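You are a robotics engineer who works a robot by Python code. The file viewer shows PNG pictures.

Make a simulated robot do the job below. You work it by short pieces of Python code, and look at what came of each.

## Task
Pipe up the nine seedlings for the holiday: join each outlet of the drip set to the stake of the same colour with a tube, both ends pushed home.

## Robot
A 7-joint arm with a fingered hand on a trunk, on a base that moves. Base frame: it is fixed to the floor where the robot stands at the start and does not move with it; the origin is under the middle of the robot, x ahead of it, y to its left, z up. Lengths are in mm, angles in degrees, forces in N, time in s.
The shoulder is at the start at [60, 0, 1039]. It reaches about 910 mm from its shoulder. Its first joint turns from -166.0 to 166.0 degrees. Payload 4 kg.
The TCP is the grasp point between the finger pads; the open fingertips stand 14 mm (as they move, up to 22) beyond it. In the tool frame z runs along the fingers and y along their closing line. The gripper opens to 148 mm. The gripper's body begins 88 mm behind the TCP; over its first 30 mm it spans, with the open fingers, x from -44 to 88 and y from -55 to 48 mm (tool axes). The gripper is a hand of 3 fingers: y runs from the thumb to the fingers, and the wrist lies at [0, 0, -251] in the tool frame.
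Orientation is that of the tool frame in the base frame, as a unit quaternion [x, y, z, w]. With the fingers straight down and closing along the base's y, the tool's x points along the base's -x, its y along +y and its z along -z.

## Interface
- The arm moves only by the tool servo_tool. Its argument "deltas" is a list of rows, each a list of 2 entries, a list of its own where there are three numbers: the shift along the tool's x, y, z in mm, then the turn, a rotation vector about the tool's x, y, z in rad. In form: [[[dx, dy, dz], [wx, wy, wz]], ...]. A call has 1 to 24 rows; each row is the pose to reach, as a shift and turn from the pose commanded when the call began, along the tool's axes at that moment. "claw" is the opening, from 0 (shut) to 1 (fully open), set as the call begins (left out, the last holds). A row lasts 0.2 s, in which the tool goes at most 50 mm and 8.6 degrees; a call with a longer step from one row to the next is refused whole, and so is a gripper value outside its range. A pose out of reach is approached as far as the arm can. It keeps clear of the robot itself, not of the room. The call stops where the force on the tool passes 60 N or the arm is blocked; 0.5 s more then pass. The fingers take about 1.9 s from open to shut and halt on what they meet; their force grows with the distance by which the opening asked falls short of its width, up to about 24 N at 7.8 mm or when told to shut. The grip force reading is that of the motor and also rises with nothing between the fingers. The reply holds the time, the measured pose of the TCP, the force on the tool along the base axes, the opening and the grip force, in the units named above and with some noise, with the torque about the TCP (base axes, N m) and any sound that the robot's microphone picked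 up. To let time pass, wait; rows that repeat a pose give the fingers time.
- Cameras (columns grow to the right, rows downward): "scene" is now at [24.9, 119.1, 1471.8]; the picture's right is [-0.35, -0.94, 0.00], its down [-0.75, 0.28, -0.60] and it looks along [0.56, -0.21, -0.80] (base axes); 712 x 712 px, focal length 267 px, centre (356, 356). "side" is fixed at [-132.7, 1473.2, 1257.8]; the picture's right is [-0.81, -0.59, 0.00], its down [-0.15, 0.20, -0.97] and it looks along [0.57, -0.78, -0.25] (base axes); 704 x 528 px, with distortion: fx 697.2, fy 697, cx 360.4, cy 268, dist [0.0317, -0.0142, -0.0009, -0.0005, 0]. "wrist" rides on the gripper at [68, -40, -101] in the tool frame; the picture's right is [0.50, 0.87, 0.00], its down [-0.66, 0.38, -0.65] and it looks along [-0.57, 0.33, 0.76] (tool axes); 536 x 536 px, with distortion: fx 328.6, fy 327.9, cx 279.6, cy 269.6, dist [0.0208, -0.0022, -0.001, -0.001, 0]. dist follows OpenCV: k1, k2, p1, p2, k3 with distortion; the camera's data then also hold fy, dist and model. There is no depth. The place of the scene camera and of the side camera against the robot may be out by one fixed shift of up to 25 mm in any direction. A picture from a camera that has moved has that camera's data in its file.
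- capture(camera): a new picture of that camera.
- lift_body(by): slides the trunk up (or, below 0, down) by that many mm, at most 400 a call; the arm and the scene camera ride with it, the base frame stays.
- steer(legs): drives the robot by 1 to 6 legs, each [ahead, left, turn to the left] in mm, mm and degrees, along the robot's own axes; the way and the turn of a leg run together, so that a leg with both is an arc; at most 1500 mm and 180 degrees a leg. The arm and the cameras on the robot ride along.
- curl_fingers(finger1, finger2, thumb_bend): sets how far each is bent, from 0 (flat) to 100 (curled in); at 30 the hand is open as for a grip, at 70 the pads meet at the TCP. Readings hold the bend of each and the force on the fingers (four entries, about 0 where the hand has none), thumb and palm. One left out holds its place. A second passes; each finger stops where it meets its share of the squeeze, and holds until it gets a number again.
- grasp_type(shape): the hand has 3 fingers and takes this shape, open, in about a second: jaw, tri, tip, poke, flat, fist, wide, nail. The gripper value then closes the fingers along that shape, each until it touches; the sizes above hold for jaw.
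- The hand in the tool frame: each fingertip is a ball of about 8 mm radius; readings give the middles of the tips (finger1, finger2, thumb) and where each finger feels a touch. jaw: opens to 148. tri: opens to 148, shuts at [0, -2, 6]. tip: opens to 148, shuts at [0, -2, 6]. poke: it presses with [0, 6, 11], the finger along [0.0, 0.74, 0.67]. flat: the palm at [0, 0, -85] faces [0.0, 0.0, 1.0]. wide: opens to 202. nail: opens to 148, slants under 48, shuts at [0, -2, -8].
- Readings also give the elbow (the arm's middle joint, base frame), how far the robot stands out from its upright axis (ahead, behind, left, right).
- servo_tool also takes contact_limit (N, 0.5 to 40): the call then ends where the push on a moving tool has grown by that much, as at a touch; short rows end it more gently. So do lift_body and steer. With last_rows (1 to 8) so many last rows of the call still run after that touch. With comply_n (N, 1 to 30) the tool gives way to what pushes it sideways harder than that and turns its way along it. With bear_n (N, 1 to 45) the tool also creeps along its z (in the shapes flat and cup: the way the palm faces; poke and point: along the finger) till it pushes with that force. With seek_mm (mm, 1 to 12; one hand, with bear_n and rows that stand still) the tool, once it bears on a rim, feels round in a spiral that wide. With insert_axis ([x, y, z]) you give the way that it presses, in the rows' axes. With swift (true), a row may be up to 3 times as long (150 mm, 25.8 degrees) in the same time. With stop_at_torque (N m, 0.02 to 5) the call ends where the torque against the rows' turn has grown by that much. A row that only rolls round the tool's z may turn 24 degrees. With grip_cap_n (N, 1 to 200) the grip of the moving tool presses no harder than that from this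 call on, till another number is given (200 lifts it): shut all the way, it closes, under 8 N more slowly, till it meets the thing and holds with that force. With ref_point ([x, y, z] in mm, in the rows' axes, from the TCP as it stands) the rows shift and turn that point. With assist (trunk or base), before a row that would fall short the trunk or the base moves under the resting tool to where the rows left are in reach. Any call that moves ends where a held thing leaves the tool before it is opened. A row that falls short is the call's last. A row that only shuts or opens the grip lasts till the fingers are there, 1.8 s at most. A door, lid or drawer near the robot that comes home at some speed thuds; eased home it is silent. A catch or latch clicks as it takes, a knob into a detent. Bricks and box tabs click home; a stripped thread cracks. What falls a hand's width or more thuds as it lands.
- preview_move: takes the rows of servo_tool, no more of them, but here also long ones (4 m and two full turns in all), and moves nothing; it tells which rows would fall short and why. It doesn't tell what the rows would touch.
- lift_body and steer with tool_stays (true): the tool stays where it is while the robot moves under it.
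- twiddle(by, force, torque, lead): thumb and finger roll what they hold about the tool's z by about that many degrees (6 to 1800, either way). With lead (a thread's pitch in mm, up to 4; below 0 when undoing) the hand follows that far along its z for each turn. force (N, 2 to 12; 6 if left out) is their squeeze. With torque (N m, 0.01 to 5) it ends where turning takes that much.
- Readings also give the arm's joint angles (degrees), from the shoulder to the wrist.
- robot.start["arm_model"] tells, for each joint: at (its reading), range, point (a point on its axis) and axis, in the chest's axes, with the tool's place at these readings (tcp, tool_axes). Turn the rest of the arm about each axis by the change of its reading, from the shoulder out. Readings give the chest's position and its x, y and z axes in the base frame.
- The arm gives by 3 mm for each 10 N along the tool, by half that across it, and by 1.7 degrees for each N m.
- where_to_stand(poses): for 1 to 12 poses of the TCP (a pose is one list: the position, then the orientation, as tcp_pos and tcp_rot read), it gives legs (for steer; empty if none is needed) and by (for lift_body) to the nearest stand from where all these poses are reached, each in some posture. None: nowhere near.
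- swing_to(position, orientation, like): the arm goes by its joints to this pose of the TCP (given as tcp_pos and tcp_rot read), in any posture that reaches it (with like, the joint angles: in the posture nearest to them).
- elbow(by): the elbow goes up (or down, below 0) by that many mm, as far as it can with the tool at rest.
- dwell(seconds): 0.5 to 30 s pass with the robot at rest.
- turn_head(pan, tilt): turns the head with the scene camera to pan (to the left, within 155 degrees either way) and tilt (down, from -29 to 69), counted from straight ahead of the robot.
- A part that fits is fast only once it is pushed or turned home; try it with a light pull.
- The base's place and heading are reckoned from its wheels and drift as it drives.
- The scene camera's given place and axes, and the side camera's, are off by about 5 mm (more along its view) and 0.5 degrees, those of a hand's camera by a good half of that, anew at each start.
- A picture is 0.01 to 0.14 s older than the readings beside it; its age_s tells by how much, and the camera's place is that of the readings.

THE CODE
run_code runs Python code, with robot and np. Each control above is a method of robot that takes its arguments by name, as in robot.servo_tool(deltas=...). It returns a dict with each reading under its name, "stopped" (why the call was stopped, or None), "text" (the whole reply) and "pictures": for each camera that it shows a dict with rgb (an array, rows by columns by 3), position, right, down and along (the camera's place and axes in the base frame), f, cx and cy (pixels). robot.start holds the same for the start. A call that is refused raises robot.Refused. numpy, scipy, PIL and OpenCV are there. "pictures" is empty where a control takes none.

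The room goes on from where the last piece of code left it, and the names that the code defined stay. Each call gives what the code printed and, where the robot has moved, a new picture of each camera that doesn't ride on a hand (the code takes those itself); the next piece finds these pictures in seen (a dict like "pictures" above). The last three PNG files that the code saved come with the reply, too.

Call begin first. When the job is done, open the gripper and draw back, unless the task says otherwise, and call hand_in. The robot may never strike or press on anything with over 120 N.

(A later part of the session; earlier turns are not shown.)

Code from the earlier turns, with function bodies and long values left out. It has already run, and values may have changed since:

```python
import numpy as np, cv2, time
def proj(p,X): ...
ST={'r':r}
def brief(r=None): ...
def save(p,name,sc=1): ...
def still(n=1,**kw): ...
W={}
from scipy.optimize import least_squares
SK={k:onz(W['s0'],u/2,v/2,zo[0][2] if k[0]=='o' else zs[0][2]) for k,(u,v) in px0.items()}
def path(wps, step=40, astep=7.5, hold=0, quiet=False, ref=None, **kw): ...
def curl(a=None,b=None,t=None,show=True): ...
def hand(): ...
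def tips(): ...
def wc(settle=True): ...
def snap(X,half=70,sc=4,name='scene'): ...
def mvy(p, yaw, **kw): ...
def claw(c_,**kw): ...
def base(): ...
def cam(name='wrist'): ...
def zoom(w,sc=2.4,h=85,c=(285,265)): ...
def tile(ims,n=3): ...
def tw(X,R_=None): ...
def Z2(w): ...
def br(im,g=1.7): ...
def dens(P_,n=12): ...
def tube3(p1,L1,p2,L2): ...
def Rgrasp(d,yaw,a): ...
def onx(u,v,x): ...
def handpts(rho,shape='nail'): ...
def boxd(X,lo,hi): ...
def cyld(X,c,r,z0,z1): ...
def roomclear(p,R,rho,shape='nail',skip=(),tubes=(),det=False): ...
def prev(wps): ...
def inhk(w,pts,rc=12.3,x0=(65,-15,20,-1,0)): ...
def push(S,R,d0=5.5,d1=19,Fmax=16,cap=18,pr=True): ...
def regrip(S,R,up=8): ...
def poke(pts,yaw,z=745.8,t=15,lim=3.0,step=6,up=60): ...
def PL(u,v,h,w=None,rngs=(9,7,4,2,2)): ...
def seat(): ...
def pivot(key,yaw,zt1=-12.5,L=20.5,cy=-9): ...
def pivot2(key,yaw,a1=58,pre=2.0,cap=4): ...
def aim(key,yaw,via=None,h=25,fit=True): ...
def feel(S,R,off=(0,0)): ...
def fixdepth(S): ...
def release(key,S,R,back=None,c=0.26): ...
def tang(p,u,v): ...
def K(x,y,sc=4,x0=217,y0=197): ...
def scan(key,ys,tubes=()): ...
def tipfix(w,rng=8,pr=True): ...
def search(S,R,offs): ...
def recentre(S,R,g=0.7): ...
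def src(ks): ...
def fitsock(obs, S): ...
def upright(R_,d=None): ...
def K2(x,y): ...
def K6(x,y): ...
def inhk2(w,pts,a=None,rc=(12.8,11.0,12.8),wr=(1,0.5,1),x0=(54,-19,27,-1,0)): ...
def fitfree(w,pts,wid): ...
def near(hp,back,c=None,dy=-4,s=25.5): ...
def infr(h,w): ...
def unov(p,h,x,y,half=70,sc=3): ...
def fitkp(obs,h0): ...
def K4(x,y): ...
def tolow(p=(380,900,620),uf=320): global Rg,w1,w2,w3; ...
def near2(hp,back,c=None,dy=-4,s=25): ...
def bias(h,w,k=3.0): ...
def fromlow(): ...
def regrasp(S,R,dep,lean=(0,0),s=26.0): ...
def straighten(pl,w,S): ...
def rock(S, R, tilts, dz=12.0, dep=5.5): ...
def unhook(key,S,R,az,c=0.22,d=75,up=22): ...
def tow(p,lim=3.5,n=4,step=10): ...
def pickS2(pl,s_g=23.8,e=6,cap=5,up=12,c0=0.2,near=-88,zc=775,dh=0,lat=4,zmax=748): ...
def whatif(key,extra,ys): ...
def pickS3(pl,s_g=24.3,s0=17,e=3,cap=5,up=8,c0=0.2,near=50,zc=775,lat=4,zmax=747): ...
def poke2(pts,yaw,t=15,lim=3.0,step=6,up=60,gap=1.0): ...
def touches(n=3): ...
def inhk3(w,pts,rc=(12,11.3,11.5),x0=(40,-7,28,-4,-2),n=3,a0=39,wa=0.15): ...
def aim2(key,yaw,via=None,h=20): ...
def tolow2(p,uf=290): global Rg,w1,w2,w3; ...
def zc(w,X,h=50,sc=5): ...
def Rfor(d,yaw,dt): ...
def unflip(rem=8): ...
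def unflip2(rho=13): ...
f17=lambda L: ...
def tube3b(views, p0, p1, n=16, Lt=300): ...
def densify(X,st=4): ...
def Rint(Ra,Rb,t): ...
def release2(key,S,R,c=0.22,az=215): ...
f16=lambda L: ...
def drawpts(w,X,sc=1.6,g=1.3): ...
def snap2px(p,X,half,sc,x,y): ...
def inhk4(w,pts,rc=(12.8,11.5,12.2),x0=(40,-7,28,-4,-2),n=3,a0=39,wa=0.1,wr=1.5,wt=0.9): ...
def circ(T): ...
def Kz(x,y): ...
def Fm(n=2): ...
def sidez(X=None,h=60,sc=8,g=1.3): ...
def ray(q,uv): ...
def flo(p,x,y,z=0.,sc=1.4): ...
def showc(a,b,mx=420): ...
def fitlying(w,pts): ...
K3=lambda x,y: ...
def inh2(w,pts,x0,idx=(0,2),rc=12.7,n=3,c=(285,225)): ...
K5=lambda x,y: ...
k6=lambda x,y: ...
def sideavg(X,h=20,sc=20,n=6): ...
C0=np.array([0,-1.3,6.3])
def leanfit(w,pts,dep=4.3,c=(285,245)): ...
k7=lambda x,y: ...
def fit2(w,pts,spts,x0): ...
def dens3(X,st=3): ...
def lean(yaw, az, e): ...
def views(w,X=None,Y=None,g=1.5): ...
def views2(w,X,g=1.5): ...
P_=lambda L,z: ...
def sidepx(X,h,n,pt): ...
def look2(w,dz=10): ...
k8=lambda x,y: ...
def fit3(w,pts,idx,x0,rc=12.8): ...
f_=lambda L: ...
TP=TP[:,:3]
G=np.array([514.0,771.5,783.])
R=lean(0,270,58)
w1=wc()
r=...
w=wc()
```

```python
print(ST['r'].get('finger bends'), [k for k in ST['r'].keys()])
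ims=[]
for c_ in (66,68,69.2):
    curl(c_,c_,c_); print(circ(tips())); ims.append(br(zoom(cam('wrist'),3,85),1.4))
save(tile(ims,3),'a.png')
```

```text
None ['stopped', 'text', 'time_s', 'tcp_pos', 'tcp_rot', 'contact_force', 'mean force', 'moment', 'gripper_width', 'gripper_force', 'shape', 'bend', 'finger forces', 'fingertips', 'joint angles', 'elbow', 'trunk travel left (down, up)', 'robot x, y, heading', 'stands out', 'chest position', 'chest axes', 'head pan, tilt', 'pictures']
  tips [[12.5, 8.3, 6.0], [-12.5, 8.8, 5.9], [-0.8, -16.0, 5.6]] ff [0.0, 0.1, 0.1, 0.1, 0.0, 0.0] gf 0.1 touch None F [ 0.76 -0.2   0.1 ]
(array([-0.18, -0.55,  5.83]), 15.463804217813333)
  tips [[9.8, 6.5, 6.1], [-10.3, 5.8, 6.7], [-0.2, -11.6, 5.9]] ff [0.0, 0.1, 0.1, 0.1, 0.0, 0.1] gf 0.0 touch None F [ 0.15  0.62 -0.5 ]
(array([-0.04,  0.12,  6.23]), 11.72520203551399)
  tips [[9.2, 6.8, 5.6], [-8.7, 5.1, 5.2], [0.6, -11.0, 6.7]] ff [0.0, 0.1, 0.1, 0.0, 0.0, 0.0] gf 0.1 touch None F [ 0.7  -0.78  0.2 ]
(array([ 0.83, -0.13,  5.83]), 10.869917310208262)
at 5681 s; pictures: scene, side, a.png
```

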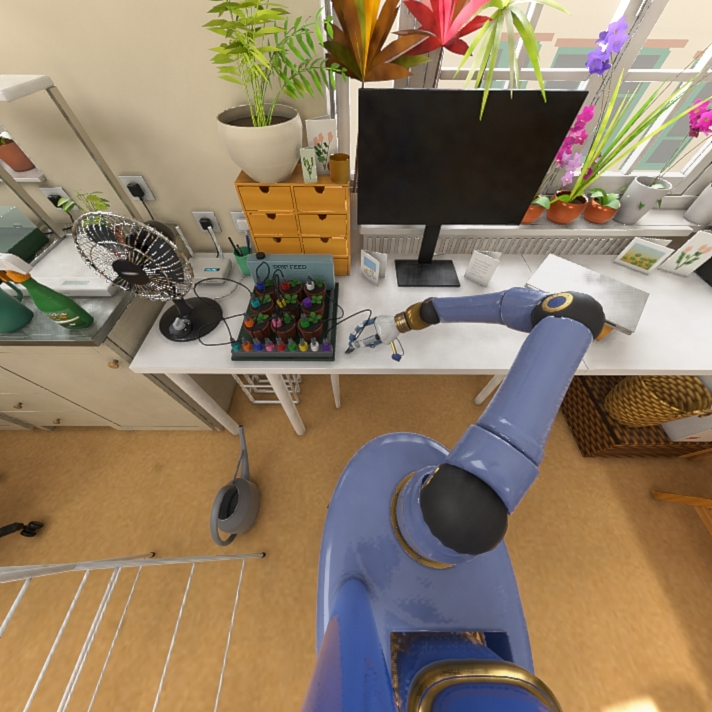

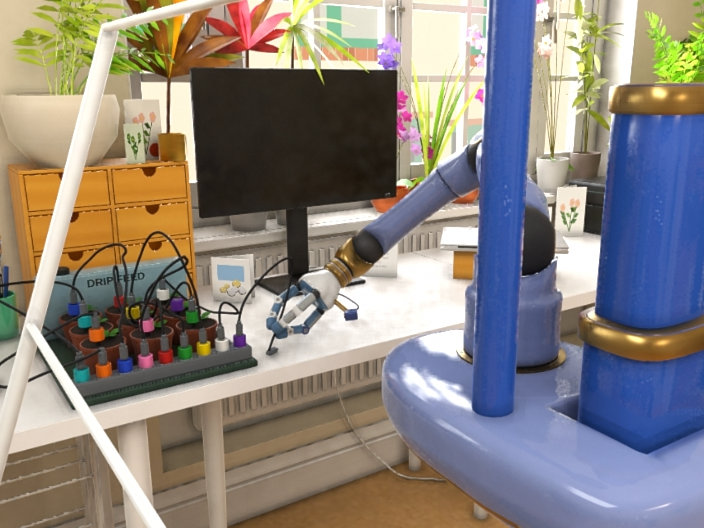

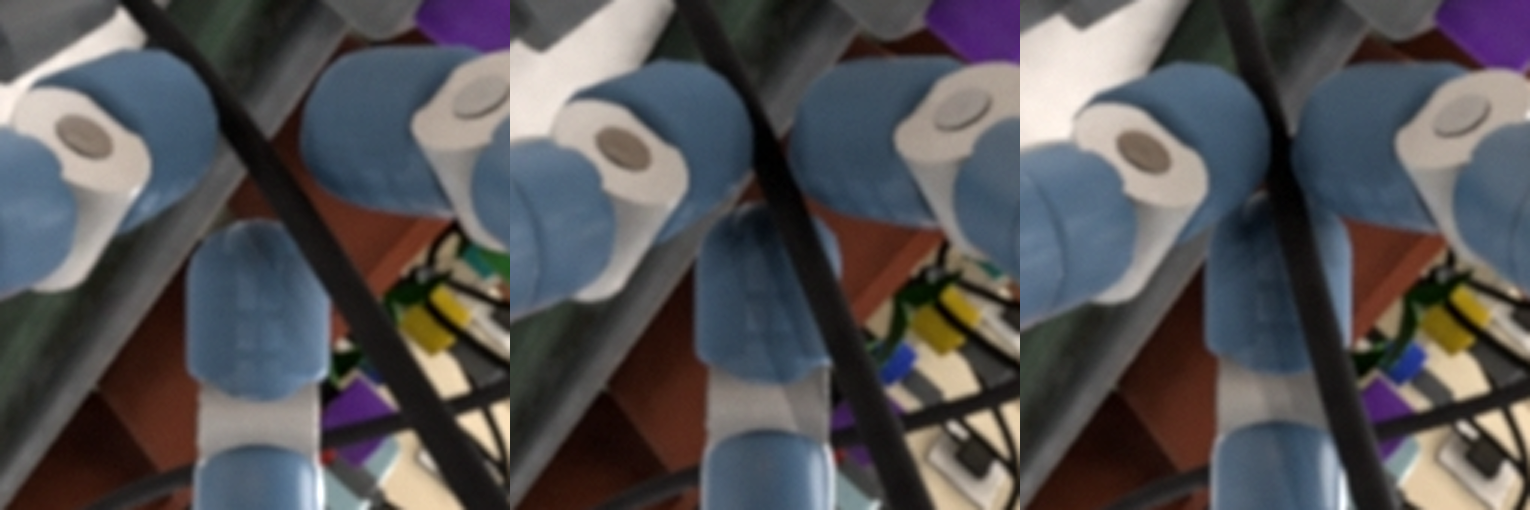

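```python
w=wc(); hand()
im,pf=sideavg(np.array([510,770,820.]),h=65,sc=6,n=3)
save(tile([cv2.resize(br(w['rgb'],1.3),(780,780)),br(im,1.2)],2),'a.png')
save(br(snap(np.array([514,760,800.]),60,7,'scene'),1.4),'b.png')
```

```text
tips [[9.2, 6.8, 5.6], [-8.7, 5.1, 5.2], [0.6, -11.0, 6.7]] ff [0.1, 0.0, 0.0, 0.0, 0.0, 0.0] gf 0.0 touch None F [ 0.16 -0.81  0.2 ]
at 5682 s; pictures: scene, side, a.png, b.png
```

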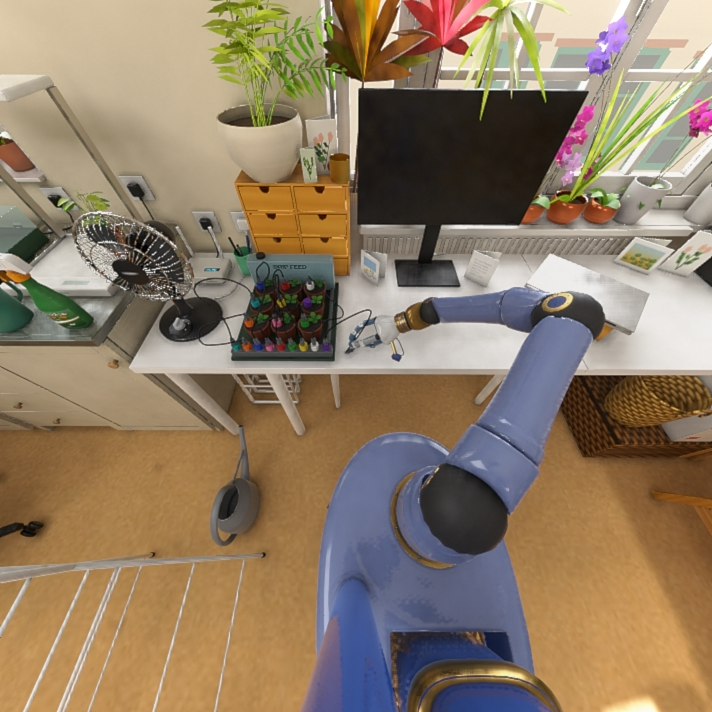

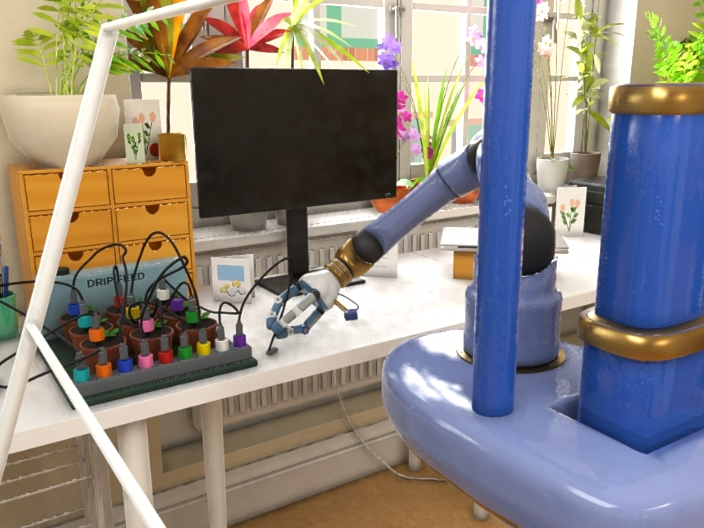

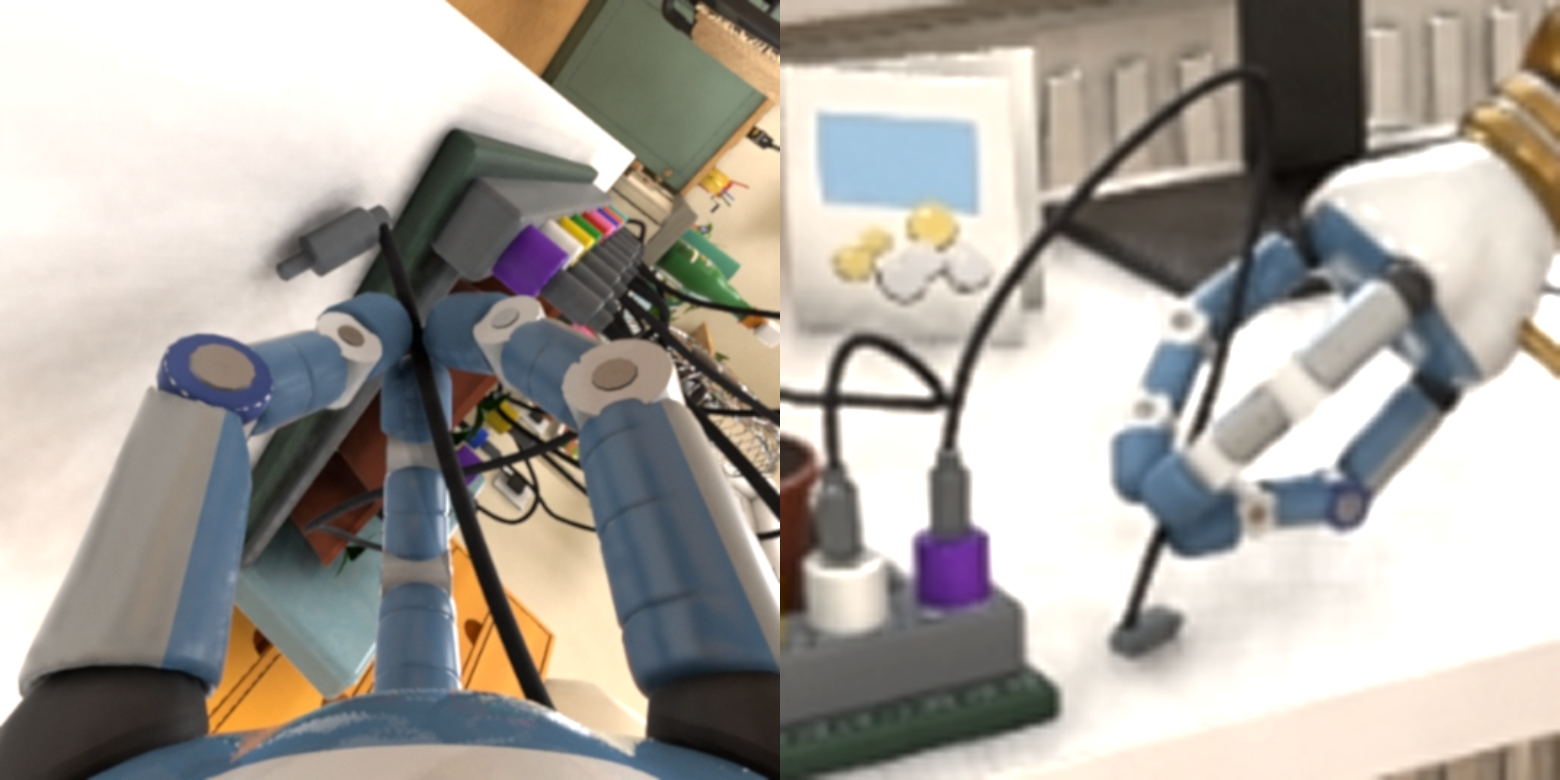

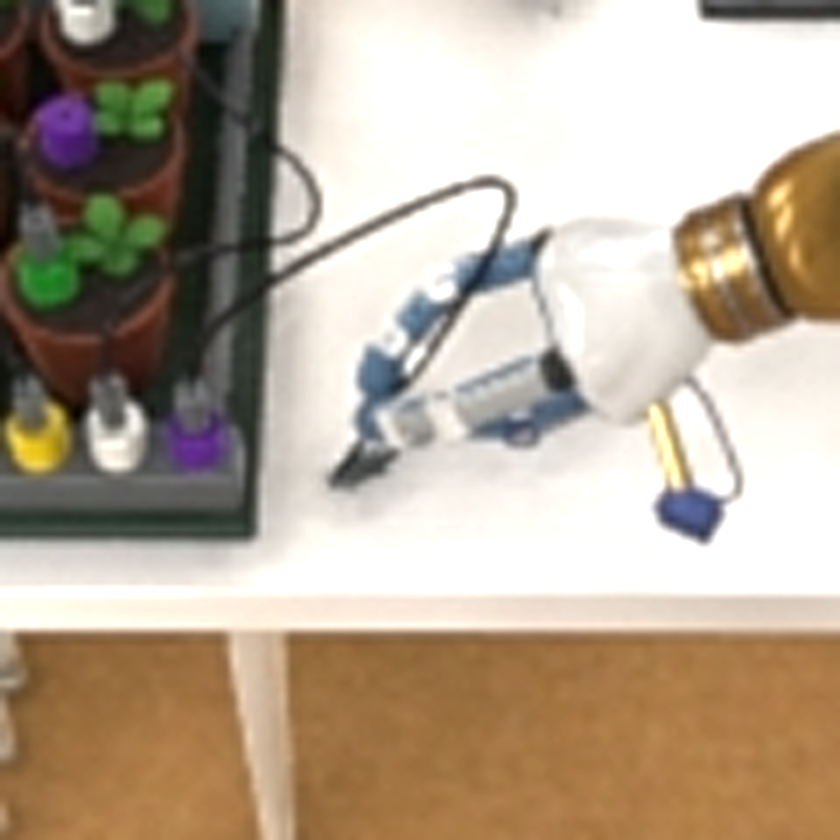

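```python
ims=[]
for P_,e_ in (((528,725,778),52),((540,680,776),44)):
    r=path([(P_,lean(0,270,e_))],ref=C0,step=5,astep=2,contact_limit=2.5)
    w=wc(); im,pf=sideavg(tw(C0)+[0,20,50],h=65,sc=4.5,n=2)
    ims+= [cv2.resize(br(w['rgb'],1.3),(585,585)),br(im,1.2)]
    if r['stopped']: break
hand(); save(tile(ims,2),'a.png')
```

```text
t 5684.1 pos [526.76 720.84 782.34] F [ 0.68  0.43 -0.3 ] w 3.9 gf 0.0 q [42, 66, 46, 94, 13, 46, -114] stop None 
t 5687.3 pos [541.24 676.17 780.14] F [0.31 0.04 0.1 ] w 3.8 gf 0.0 q [40, 62, 41, 90, 9, 49, -111] stop None 
  tips [[9.2, 6.8, 5.6], [-8.7, 5.1, 5.2], [0.6, -11.0, 6.7]] ff [0.0, 0.0, 0.1, 0.1, 0.0, 0.1] gf 0.1 touch None F [-0.58  0.06  0.1 ]
at 5688 s; pictures: scene, side, a.png
```

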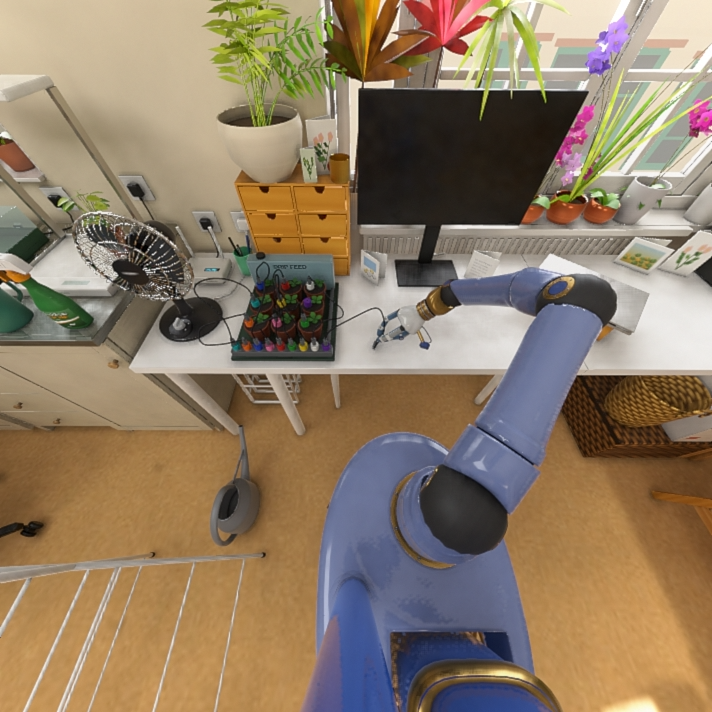

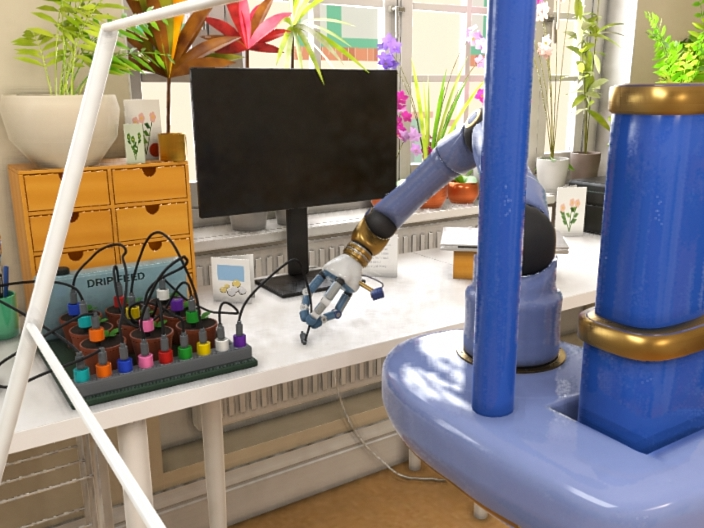

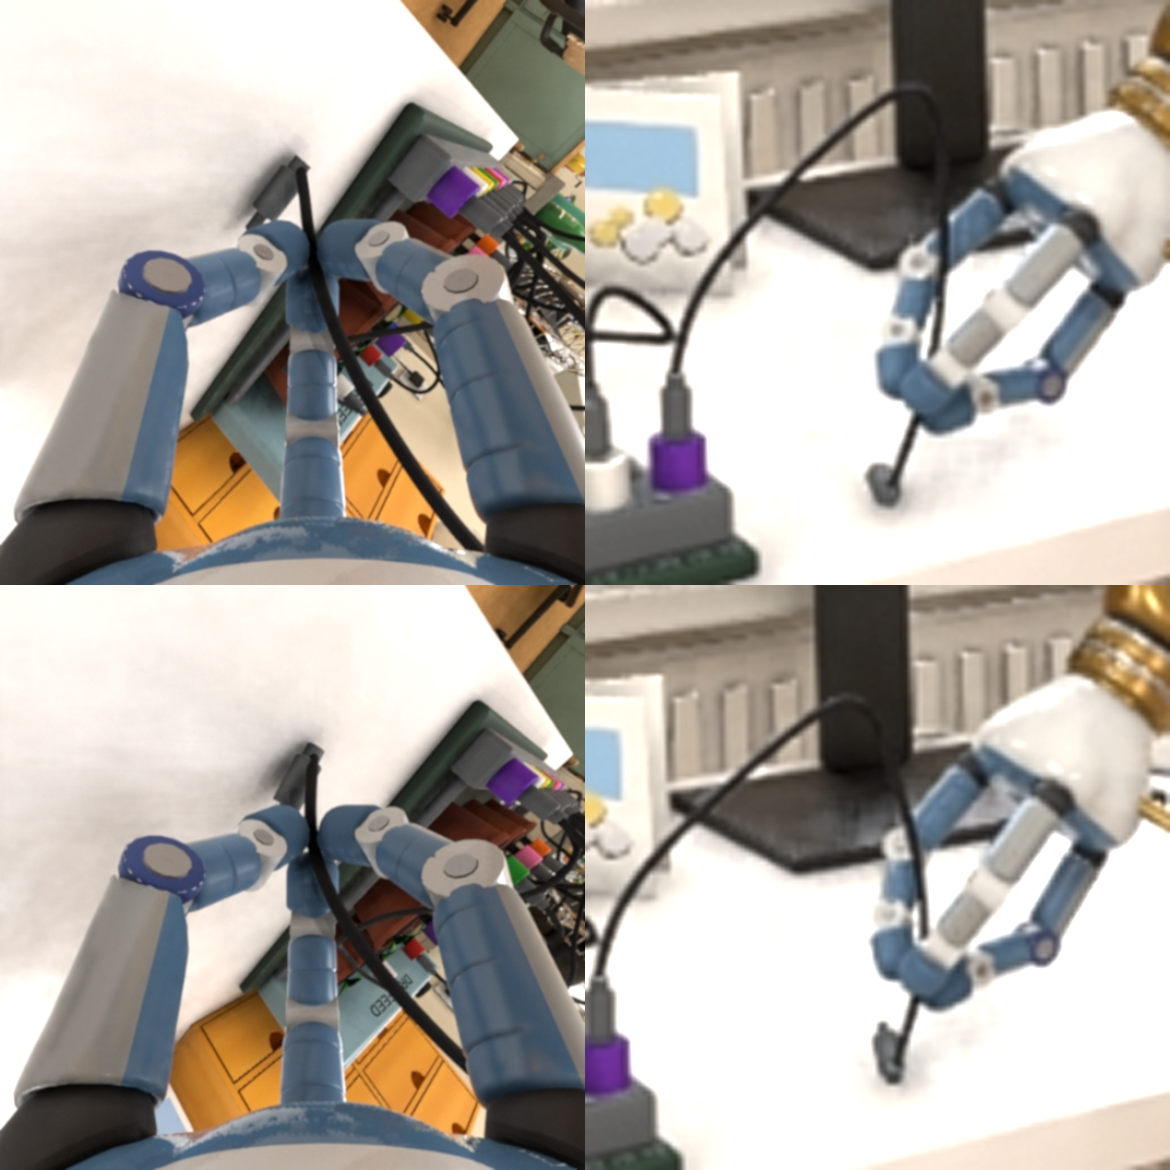

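```python
ims=[]
for P_,e_ in (((542,675,774),24),((542,675,760),14)):
    r=path([(P_,lean(0,270,e_))],ref=C0,step=3,astep=2,contact_limit=2.5)
    w=wc(); im,pf=sideavg(tw(C0)+[0,20,40],h=55,sc=5.3,n=2)
    ims+= [cv2.resize(br(w['rgb'],1.3),(583,583)),br(im,1.2)]
    if r['stopped']: break
hand(); save(tile(ims,2),'a.png')
```

```text
t 5691.1 pos [541.48 673.53 780.24] F [ 0.07 -0.63  0.9 ] w 3.7 gf 0.1 q [27, 50, 31, 94, 1, 43, -97] stop None 
t 5694.2 pos [542.71 676.09 767.04] F [0.02 0.89 0.3 ] w 4.1 gf 0.1 q [17, 48, 23, 95, -5, 40, -87] stop None 
  tips [[9.2, 6.8, 5.6], [-8.7, 5.1, 5.2], [0.6, -11.0, 6.7]] ff [0.1, 0.1, 0.0, 0.0, 0.1, 0.1] gf 0.0 touch None F [-0.24 -0.44  1.1 ]
at 5695 s; pictures: scene, side, a.png
```

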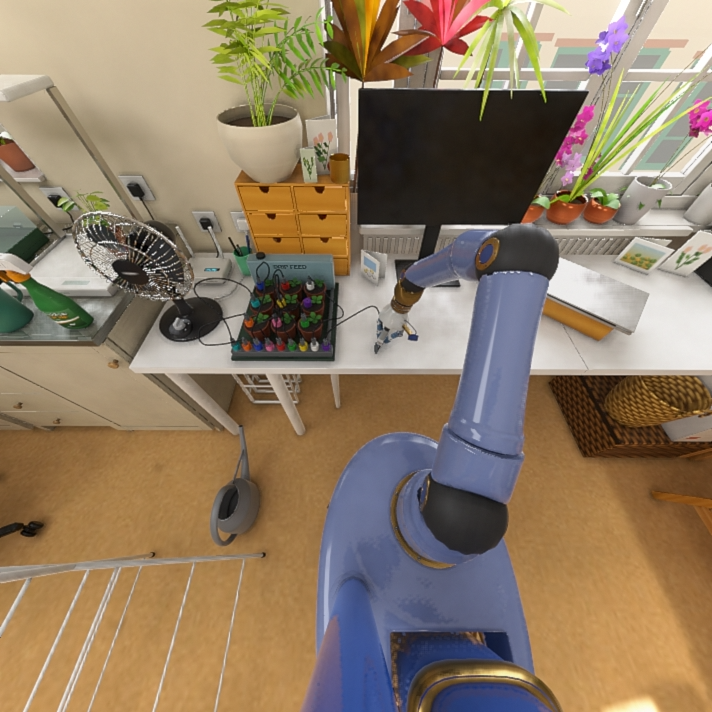

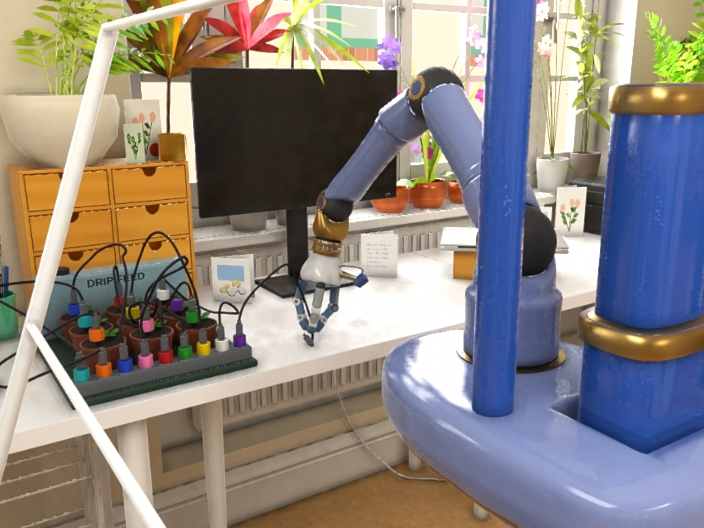

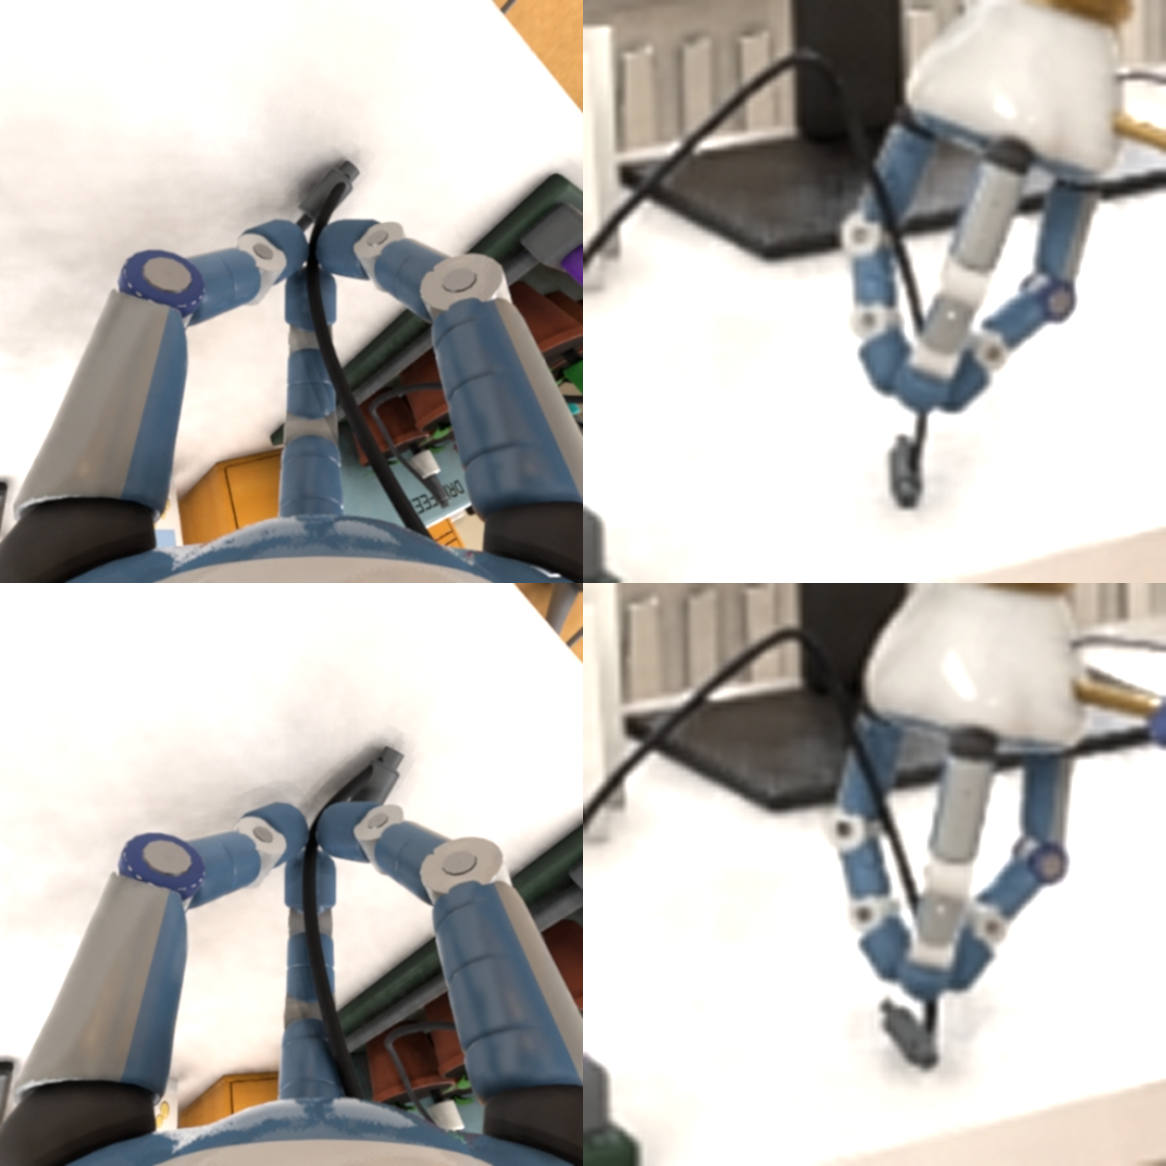

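```python
def onz(w,uv,z):
    o,d=ray(w,*uv); return o+d*(z-o[2])/d[2]
w=wc(); k_=536/583
print('boot end',onz(w,(394*k_,(752-583)*k_),742.4),'cage',tw(C0))
r=path([((536,675,776),lean(0,270,14))],ref=C0,step=3,astep=2,contact_limit=2.5)
w=wc(); W['a']=w; im,pf=sideavg(tw(C0)+[0,0,0],h=35,sc=10,n=3)
save(tile([br(zoom(w,4,87,(290,220)),1.3),br(im,1.2)],2),'a.png')
```

```text
boot end [503.66 693.96 742.4 ] cage [542.71 676.33 760.61]
t 5696.9 pos [535.7  676.45 783.54] F [ 0.21 -0.45  0.3 ] w 3.5 gf 0.2 q [17, 45, 24, 96, -4, 41, -87] stop None
at 5699 s; pictures: scene, side, a.png
```

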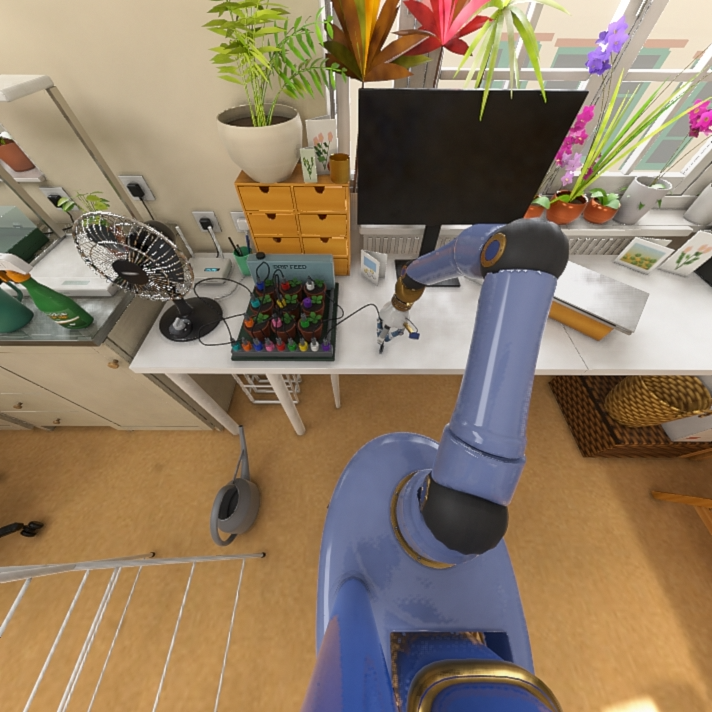

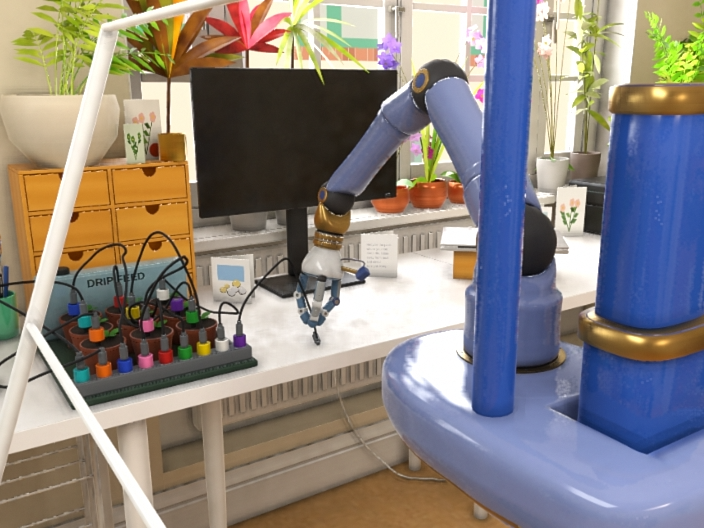

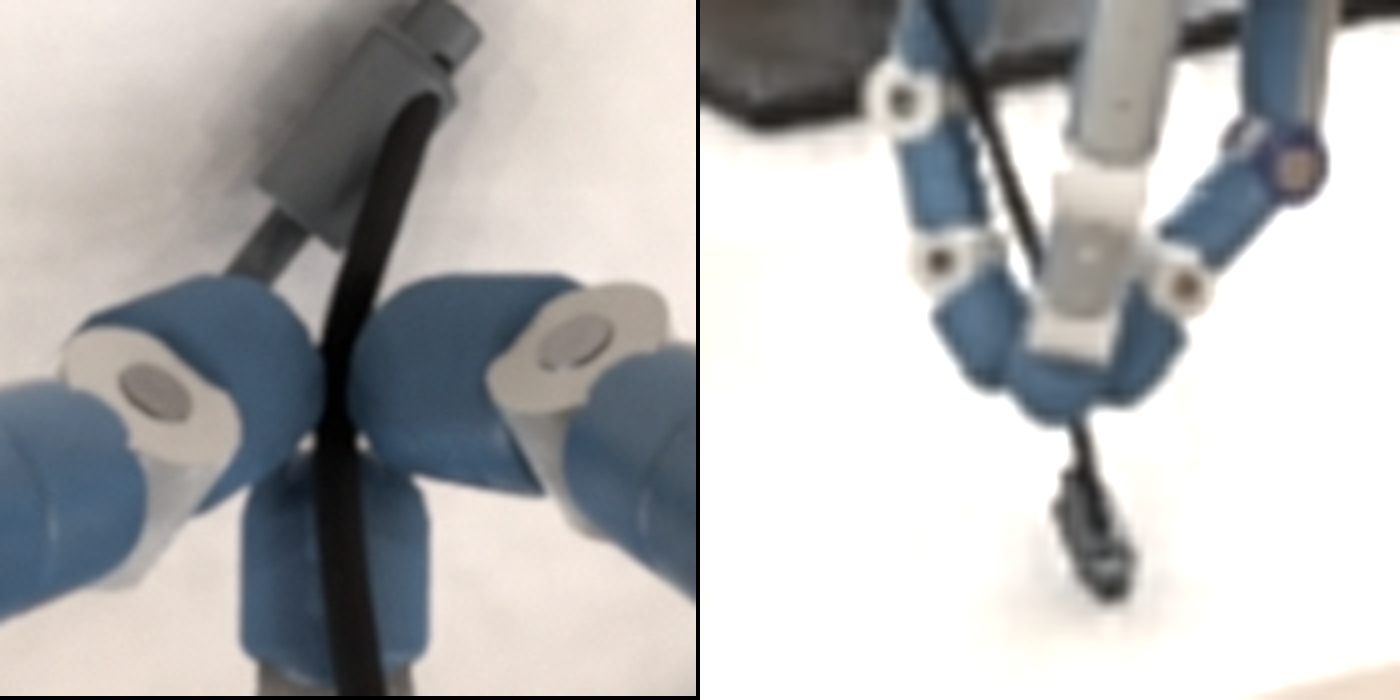

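```python
w=W['a']
ft=onz(w,(290-87+440/4,220-87+88/4),743.5); print('foot',ft,'cage',tw(C0), 'nose-ish',onz(w,(290-87+245/4,220-87+275/4),742.4))
curl(69.3,69.3,67.6)
r=path([((ft[0]+6,ft[1]+8,778),lean(0,270,26))],ref=C0,step=3,astep=2,contact_limit=2.5)
w=wc(); W['a']=w; im,pf=sideavg(tw(C0)+[0,0,20],h=45,sc=8,n=3)
save(tile([cv2.resize(br(w['rgb'],1.3),(720,720)),br(im,1.2)],2),'a.png')
```

```text
foot [509.95 683.9  743.5 ] cage [535.83 676.64 777.21] nose-ish [540.46 676.36 742.4 ]
  tips [[8.8, 5.7, 6.6], [-8.7, 5.1, 5.2], [-0.3, -13.9, 5.9]] ff [0.0, 0.0, 0.0, 0.1, 0.0, 0.0] gf 0.1 touch None F [ 0.49 -0.1  -0.3 ]
t 5702.7 pos [515.86 690.8  783.34] F [ 0.31 -0.19  0.3 ] w 6.0 gf 0.1 q [29, 48, 34, 101, 3, 39, -97] stop None
at 5706 s; pictures: scene, side, a.png
```

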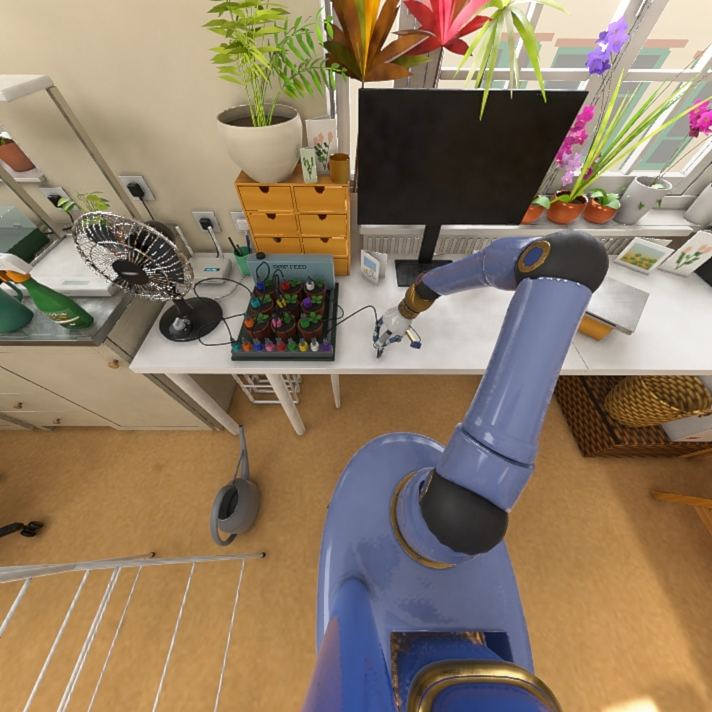

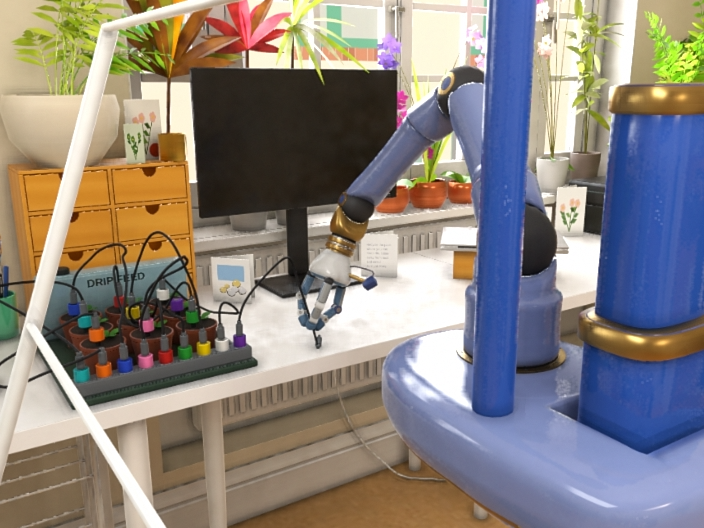

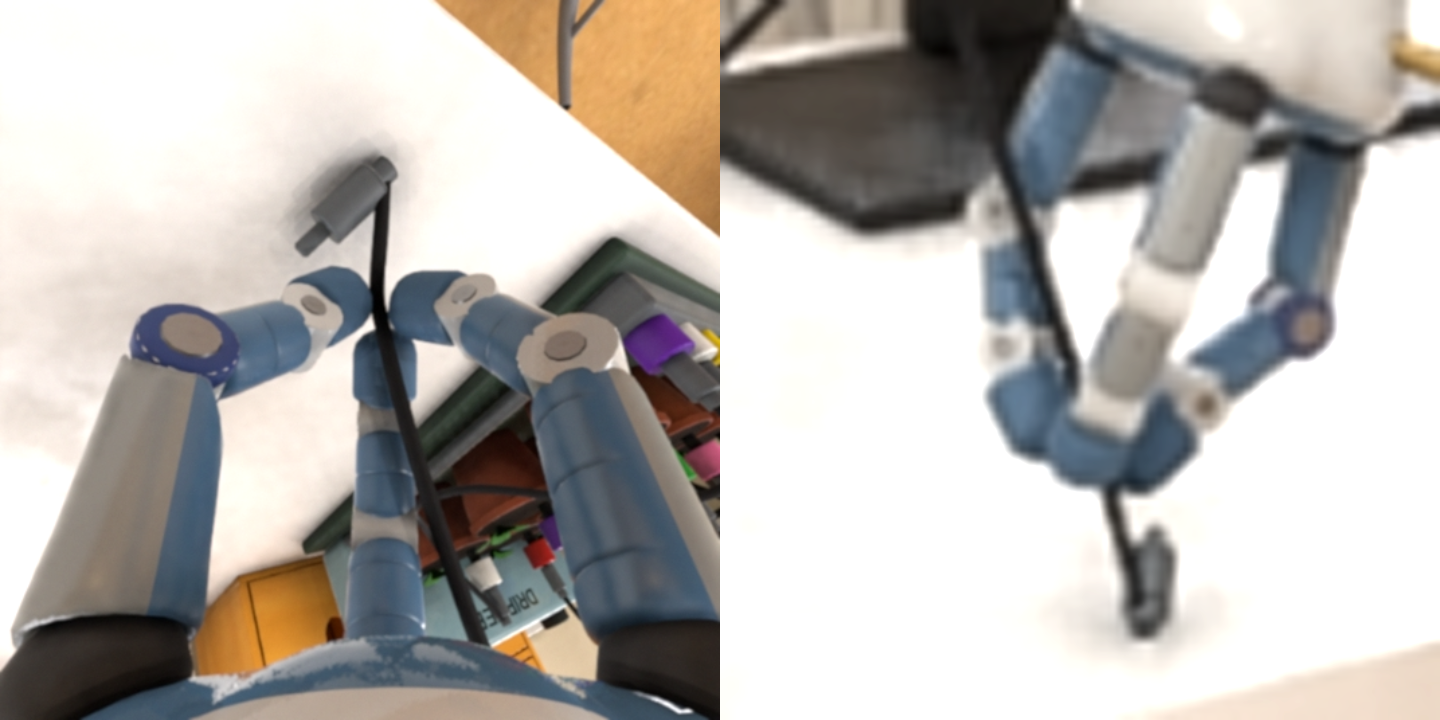

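```python
def tri2(w,uvw,pf,uvs,x0):
    so=least_squares(lambda X:np.r_[proj(w,X)-np.array(uvw),(pf(X)-np.array(uvs))/ST.get('ssc',8)],np.array(x0,float)); return so.x,so.fun.round(1)
k_=536/720; ST['ssc']=8
print(tri2(w,(383*k_,178*k_),pf,(1140-720,607),(500,690,744)))
print(tri2(w,(300*k_,250*k_),pf,(1155-720,533),(530,680,744)))
print(onz(w,(383*k_,178*k_),742.4),onz(w,(300*k_,250*k_),742.4), tw(C0), pf(tw(C0))+[720,0], pf(tw(tips()[0]))+[720,0], pf(tw(tips()[1]))+[720,0],pf(tw(tips()[2]))+[720,0])
```

```text
(array([488.61, 692.43, 740.64]), array([0.1, 0.3, 1.1, 0.9]))
(array([515.41, 673.26, 748.66]), array([0.1, 0.2, 0.8, 0.7]))
[487.91 691.03 742.4 ] [519.27 676.99 742.4 ] [515.89 692.38 777.  ] [1092.04  447.04] [1086.63  451.  ] [1056.62  427.32] [1131.5   457.41]
at 5706 s; pictures: none, as the robot has not moved
```

```python
X_=np.array([520,750,840.])
im,pf=sideavg(X_,h=70,sc=6,n=3)
ps=cam('scene'); c_=proj(ps,X_); x0=int(c_[0]-42);y0=int(c_[1]-42)
im2=cv2.resize(ps['rgb'][y0:y0+84,x0:x0+84],None,fx=10,fy=10,interpolation=cv2.INTER_CUBIC)
pf2=lambda Y:(proj(ps,Y)-[x0,y0]+.5)*10
for Y in (tw(C0),np.array([488,691,742.]),SK['o_purple'] if 'o_purple' in SK else np.array([497,857,794.])):
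    cv2.circle(im,tuple(pf(Y).astype(int)),4,(255,0,0),-1); cv2.circle(im2,tuple(pf2(Y).astype(int)),4,(255,0,0),-1)
save(tile([br(im,1.2),br(im2,1.2)],2),'a.png'); print(list(SK.keys())); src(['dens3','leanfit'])
```

```text
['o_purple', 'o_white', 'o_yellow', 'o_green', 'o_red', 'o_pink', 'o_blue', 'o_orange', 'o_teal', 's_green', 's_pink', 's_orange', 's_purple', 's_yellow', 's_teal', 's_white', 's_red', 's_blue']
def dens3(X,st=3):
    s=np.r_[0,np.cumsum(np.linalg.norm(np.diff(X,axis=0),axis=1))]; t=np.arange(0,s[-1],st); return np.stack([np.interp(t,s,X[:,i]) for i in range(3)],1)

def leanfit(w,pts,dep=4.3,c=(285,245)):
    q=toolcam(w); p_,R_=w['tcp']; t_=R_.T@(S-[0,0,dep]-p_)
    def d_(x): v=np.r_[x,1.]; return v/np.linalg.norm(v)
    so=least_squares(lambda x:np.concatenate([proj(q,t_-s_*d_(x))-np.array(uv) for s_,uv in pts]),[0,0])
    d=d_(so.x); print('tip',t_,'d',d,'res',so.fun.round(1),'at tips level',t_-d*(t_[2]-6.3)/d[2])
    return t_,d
at 5707 s; pictures: a.png
```

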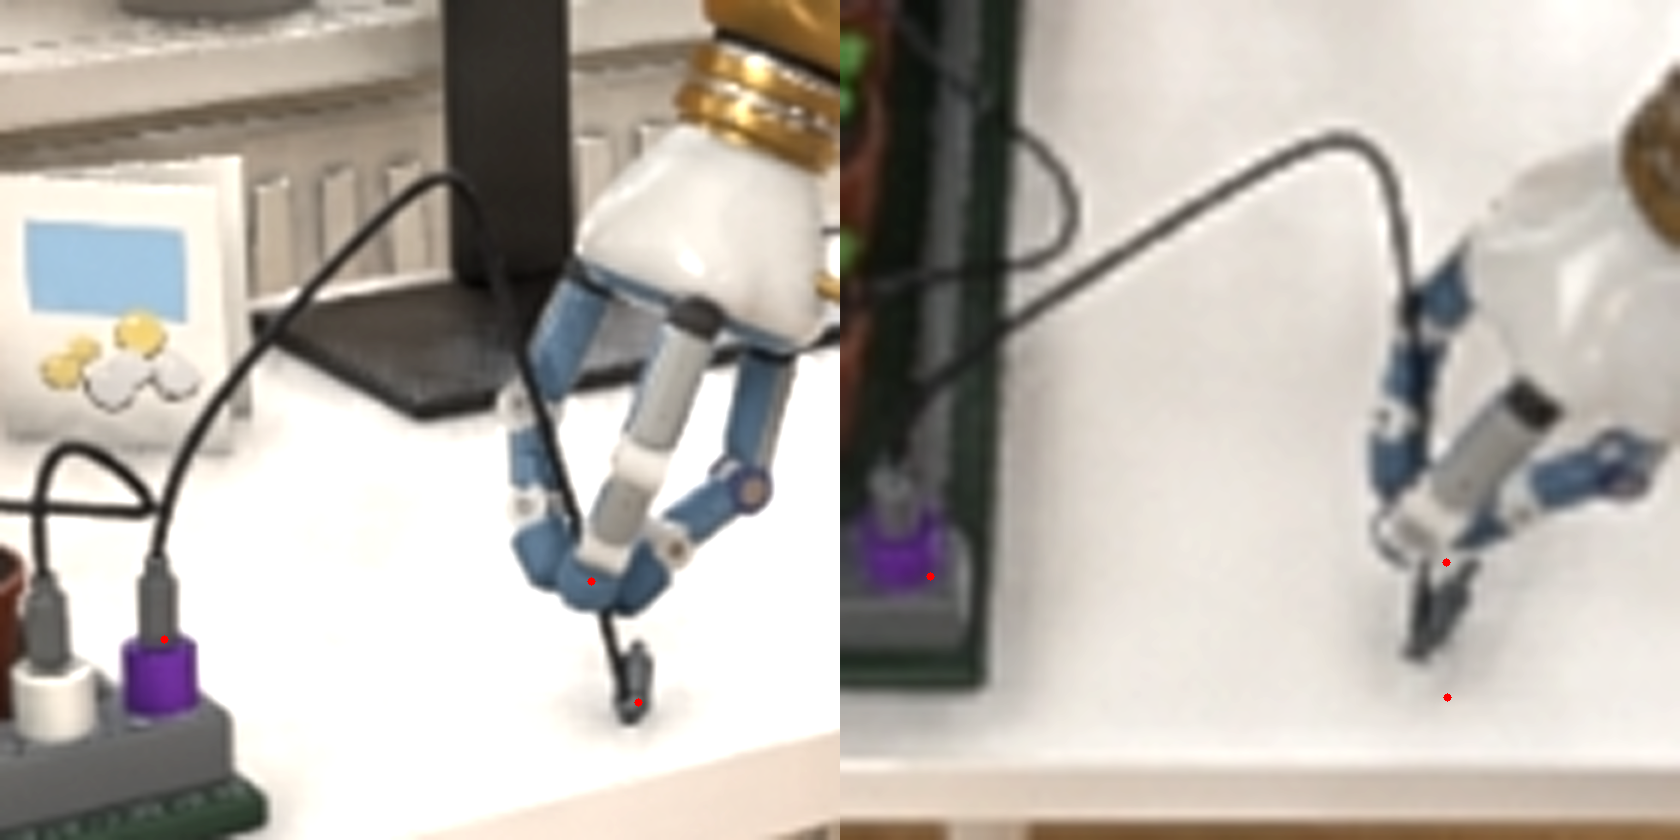

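```python
sp=np.array([(160,545),(175,475),(215,405),(280,325),(350,245),(405,192),(440,177),(475,205),(497,270),(520,345),(548,435),(575,520),(605,620),(628,700)],float)
cp=np.array([(905,430),(925,390),(1000,335),(1100,270),(1200,205),(1290,155),(1340,138),(1385,170),(1403,230),(1413,310),(1422,400),(1425,470),(1424,570),(1418,650)],float)-[840,0]
cpd=dens3(np.c_[cp,np.zeros(len(cp))],2)[:,:2]
os_=np.array([-7,3.]); oc_=np.array([-30,-45.])
out=[]
for i,s_ in enumerate(sp):
    best=None
    for j,c_ in enumerate(cpd):
        if np.linalg.norm(c_-cp[i])>70: continue
        so=least_squares(lambda X:np.r_[(pf(X)+os_-s_)/6,(pf2(X)+oc_-c_)/10*2],np.array([520,750,840.]))
        if best is None or so.cost<best[0]: best=(so.cost,so.x)
    out.append(best[1]); print(i,best[1].round(0),round(best[0],2))
TP2=np.array(out)
```

```text
0 [514. 848. 823.] 3.69
1 [537. 828. 835.] 0.0
2 [519. 822. 861.] 0.0
3 [518. 798. 884.] 0.0
4 [522. 771. 906.] 0.0
5 [529. 747. 918.] 0.0
6 [540. 729. 919.] 0.0
7 [547. 713. 905.] 0.0
8 [551. 703. 881.] 0.0
9 [545. 698. 855.] 0.0
10 [536. 694. 825.] 0.0
11 [524. 691. 797.] 0.0
12 [507. 690. 766.] 0.0
13 [490. 691. 743.] 0.0
at 5707 s; pictures: none, as the robot has not moved
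```

```python
curl(69.3,69.3,68.8)
ims=[]
for P_,e_ in (((545,630,780),-8),((560,570,782),15)):
    r=path([(P_,lean(0,90,e_))],ref=C0,step=6,astep=2.5,contact_limit=2.5)
    w=wc(); im,pf=sideavg(tw(C0)+[0,60,40],h=72,sc=4,n=2)
    ims+= [cv2.resize(br(w['rgb'],1.3),(576,576)),br(im,1.2)]
    if r['stopped']: break
hand(); save(tile(ims,2),'a.png')
```

```text
tips [[8.8, 5.7, 6.6], [-8.7, 5.1, 5.2], [0.0, -11.4, 7.6]] ff [0.0, 0.0, 0.0, 0.1, 0.0, 0.1] gf 0.1 touch None F [-0.06 -0.58 -0.1 ]
t 5710.9 pos [545.98 630.15 786.64] F [-0.53  0.42 -0.2 ] w 4.7 gf 0.0 q [17, 45, 20, 93, -9, 44, -87] stop None 
t 5714.7 pos [561.5  571.94 787.64] F [-0.08  0.18 -0.4 ] w 5.4 gf 0.1 q [1, 46, 4, 90, -25, 48, -71] stop None 
  tips [[9.8, 5.9, 5.6], [-8.7, 5.1, 5.2], [0.0, -11.4, 7.6]] ff [0.0, 0.1, 0.0, 0.0, 0.0, 0.0] gf 0.0 touch None F [-0.16  0.59  0.2 ]
at 5715 s; pictures: scene, side, a.png
```

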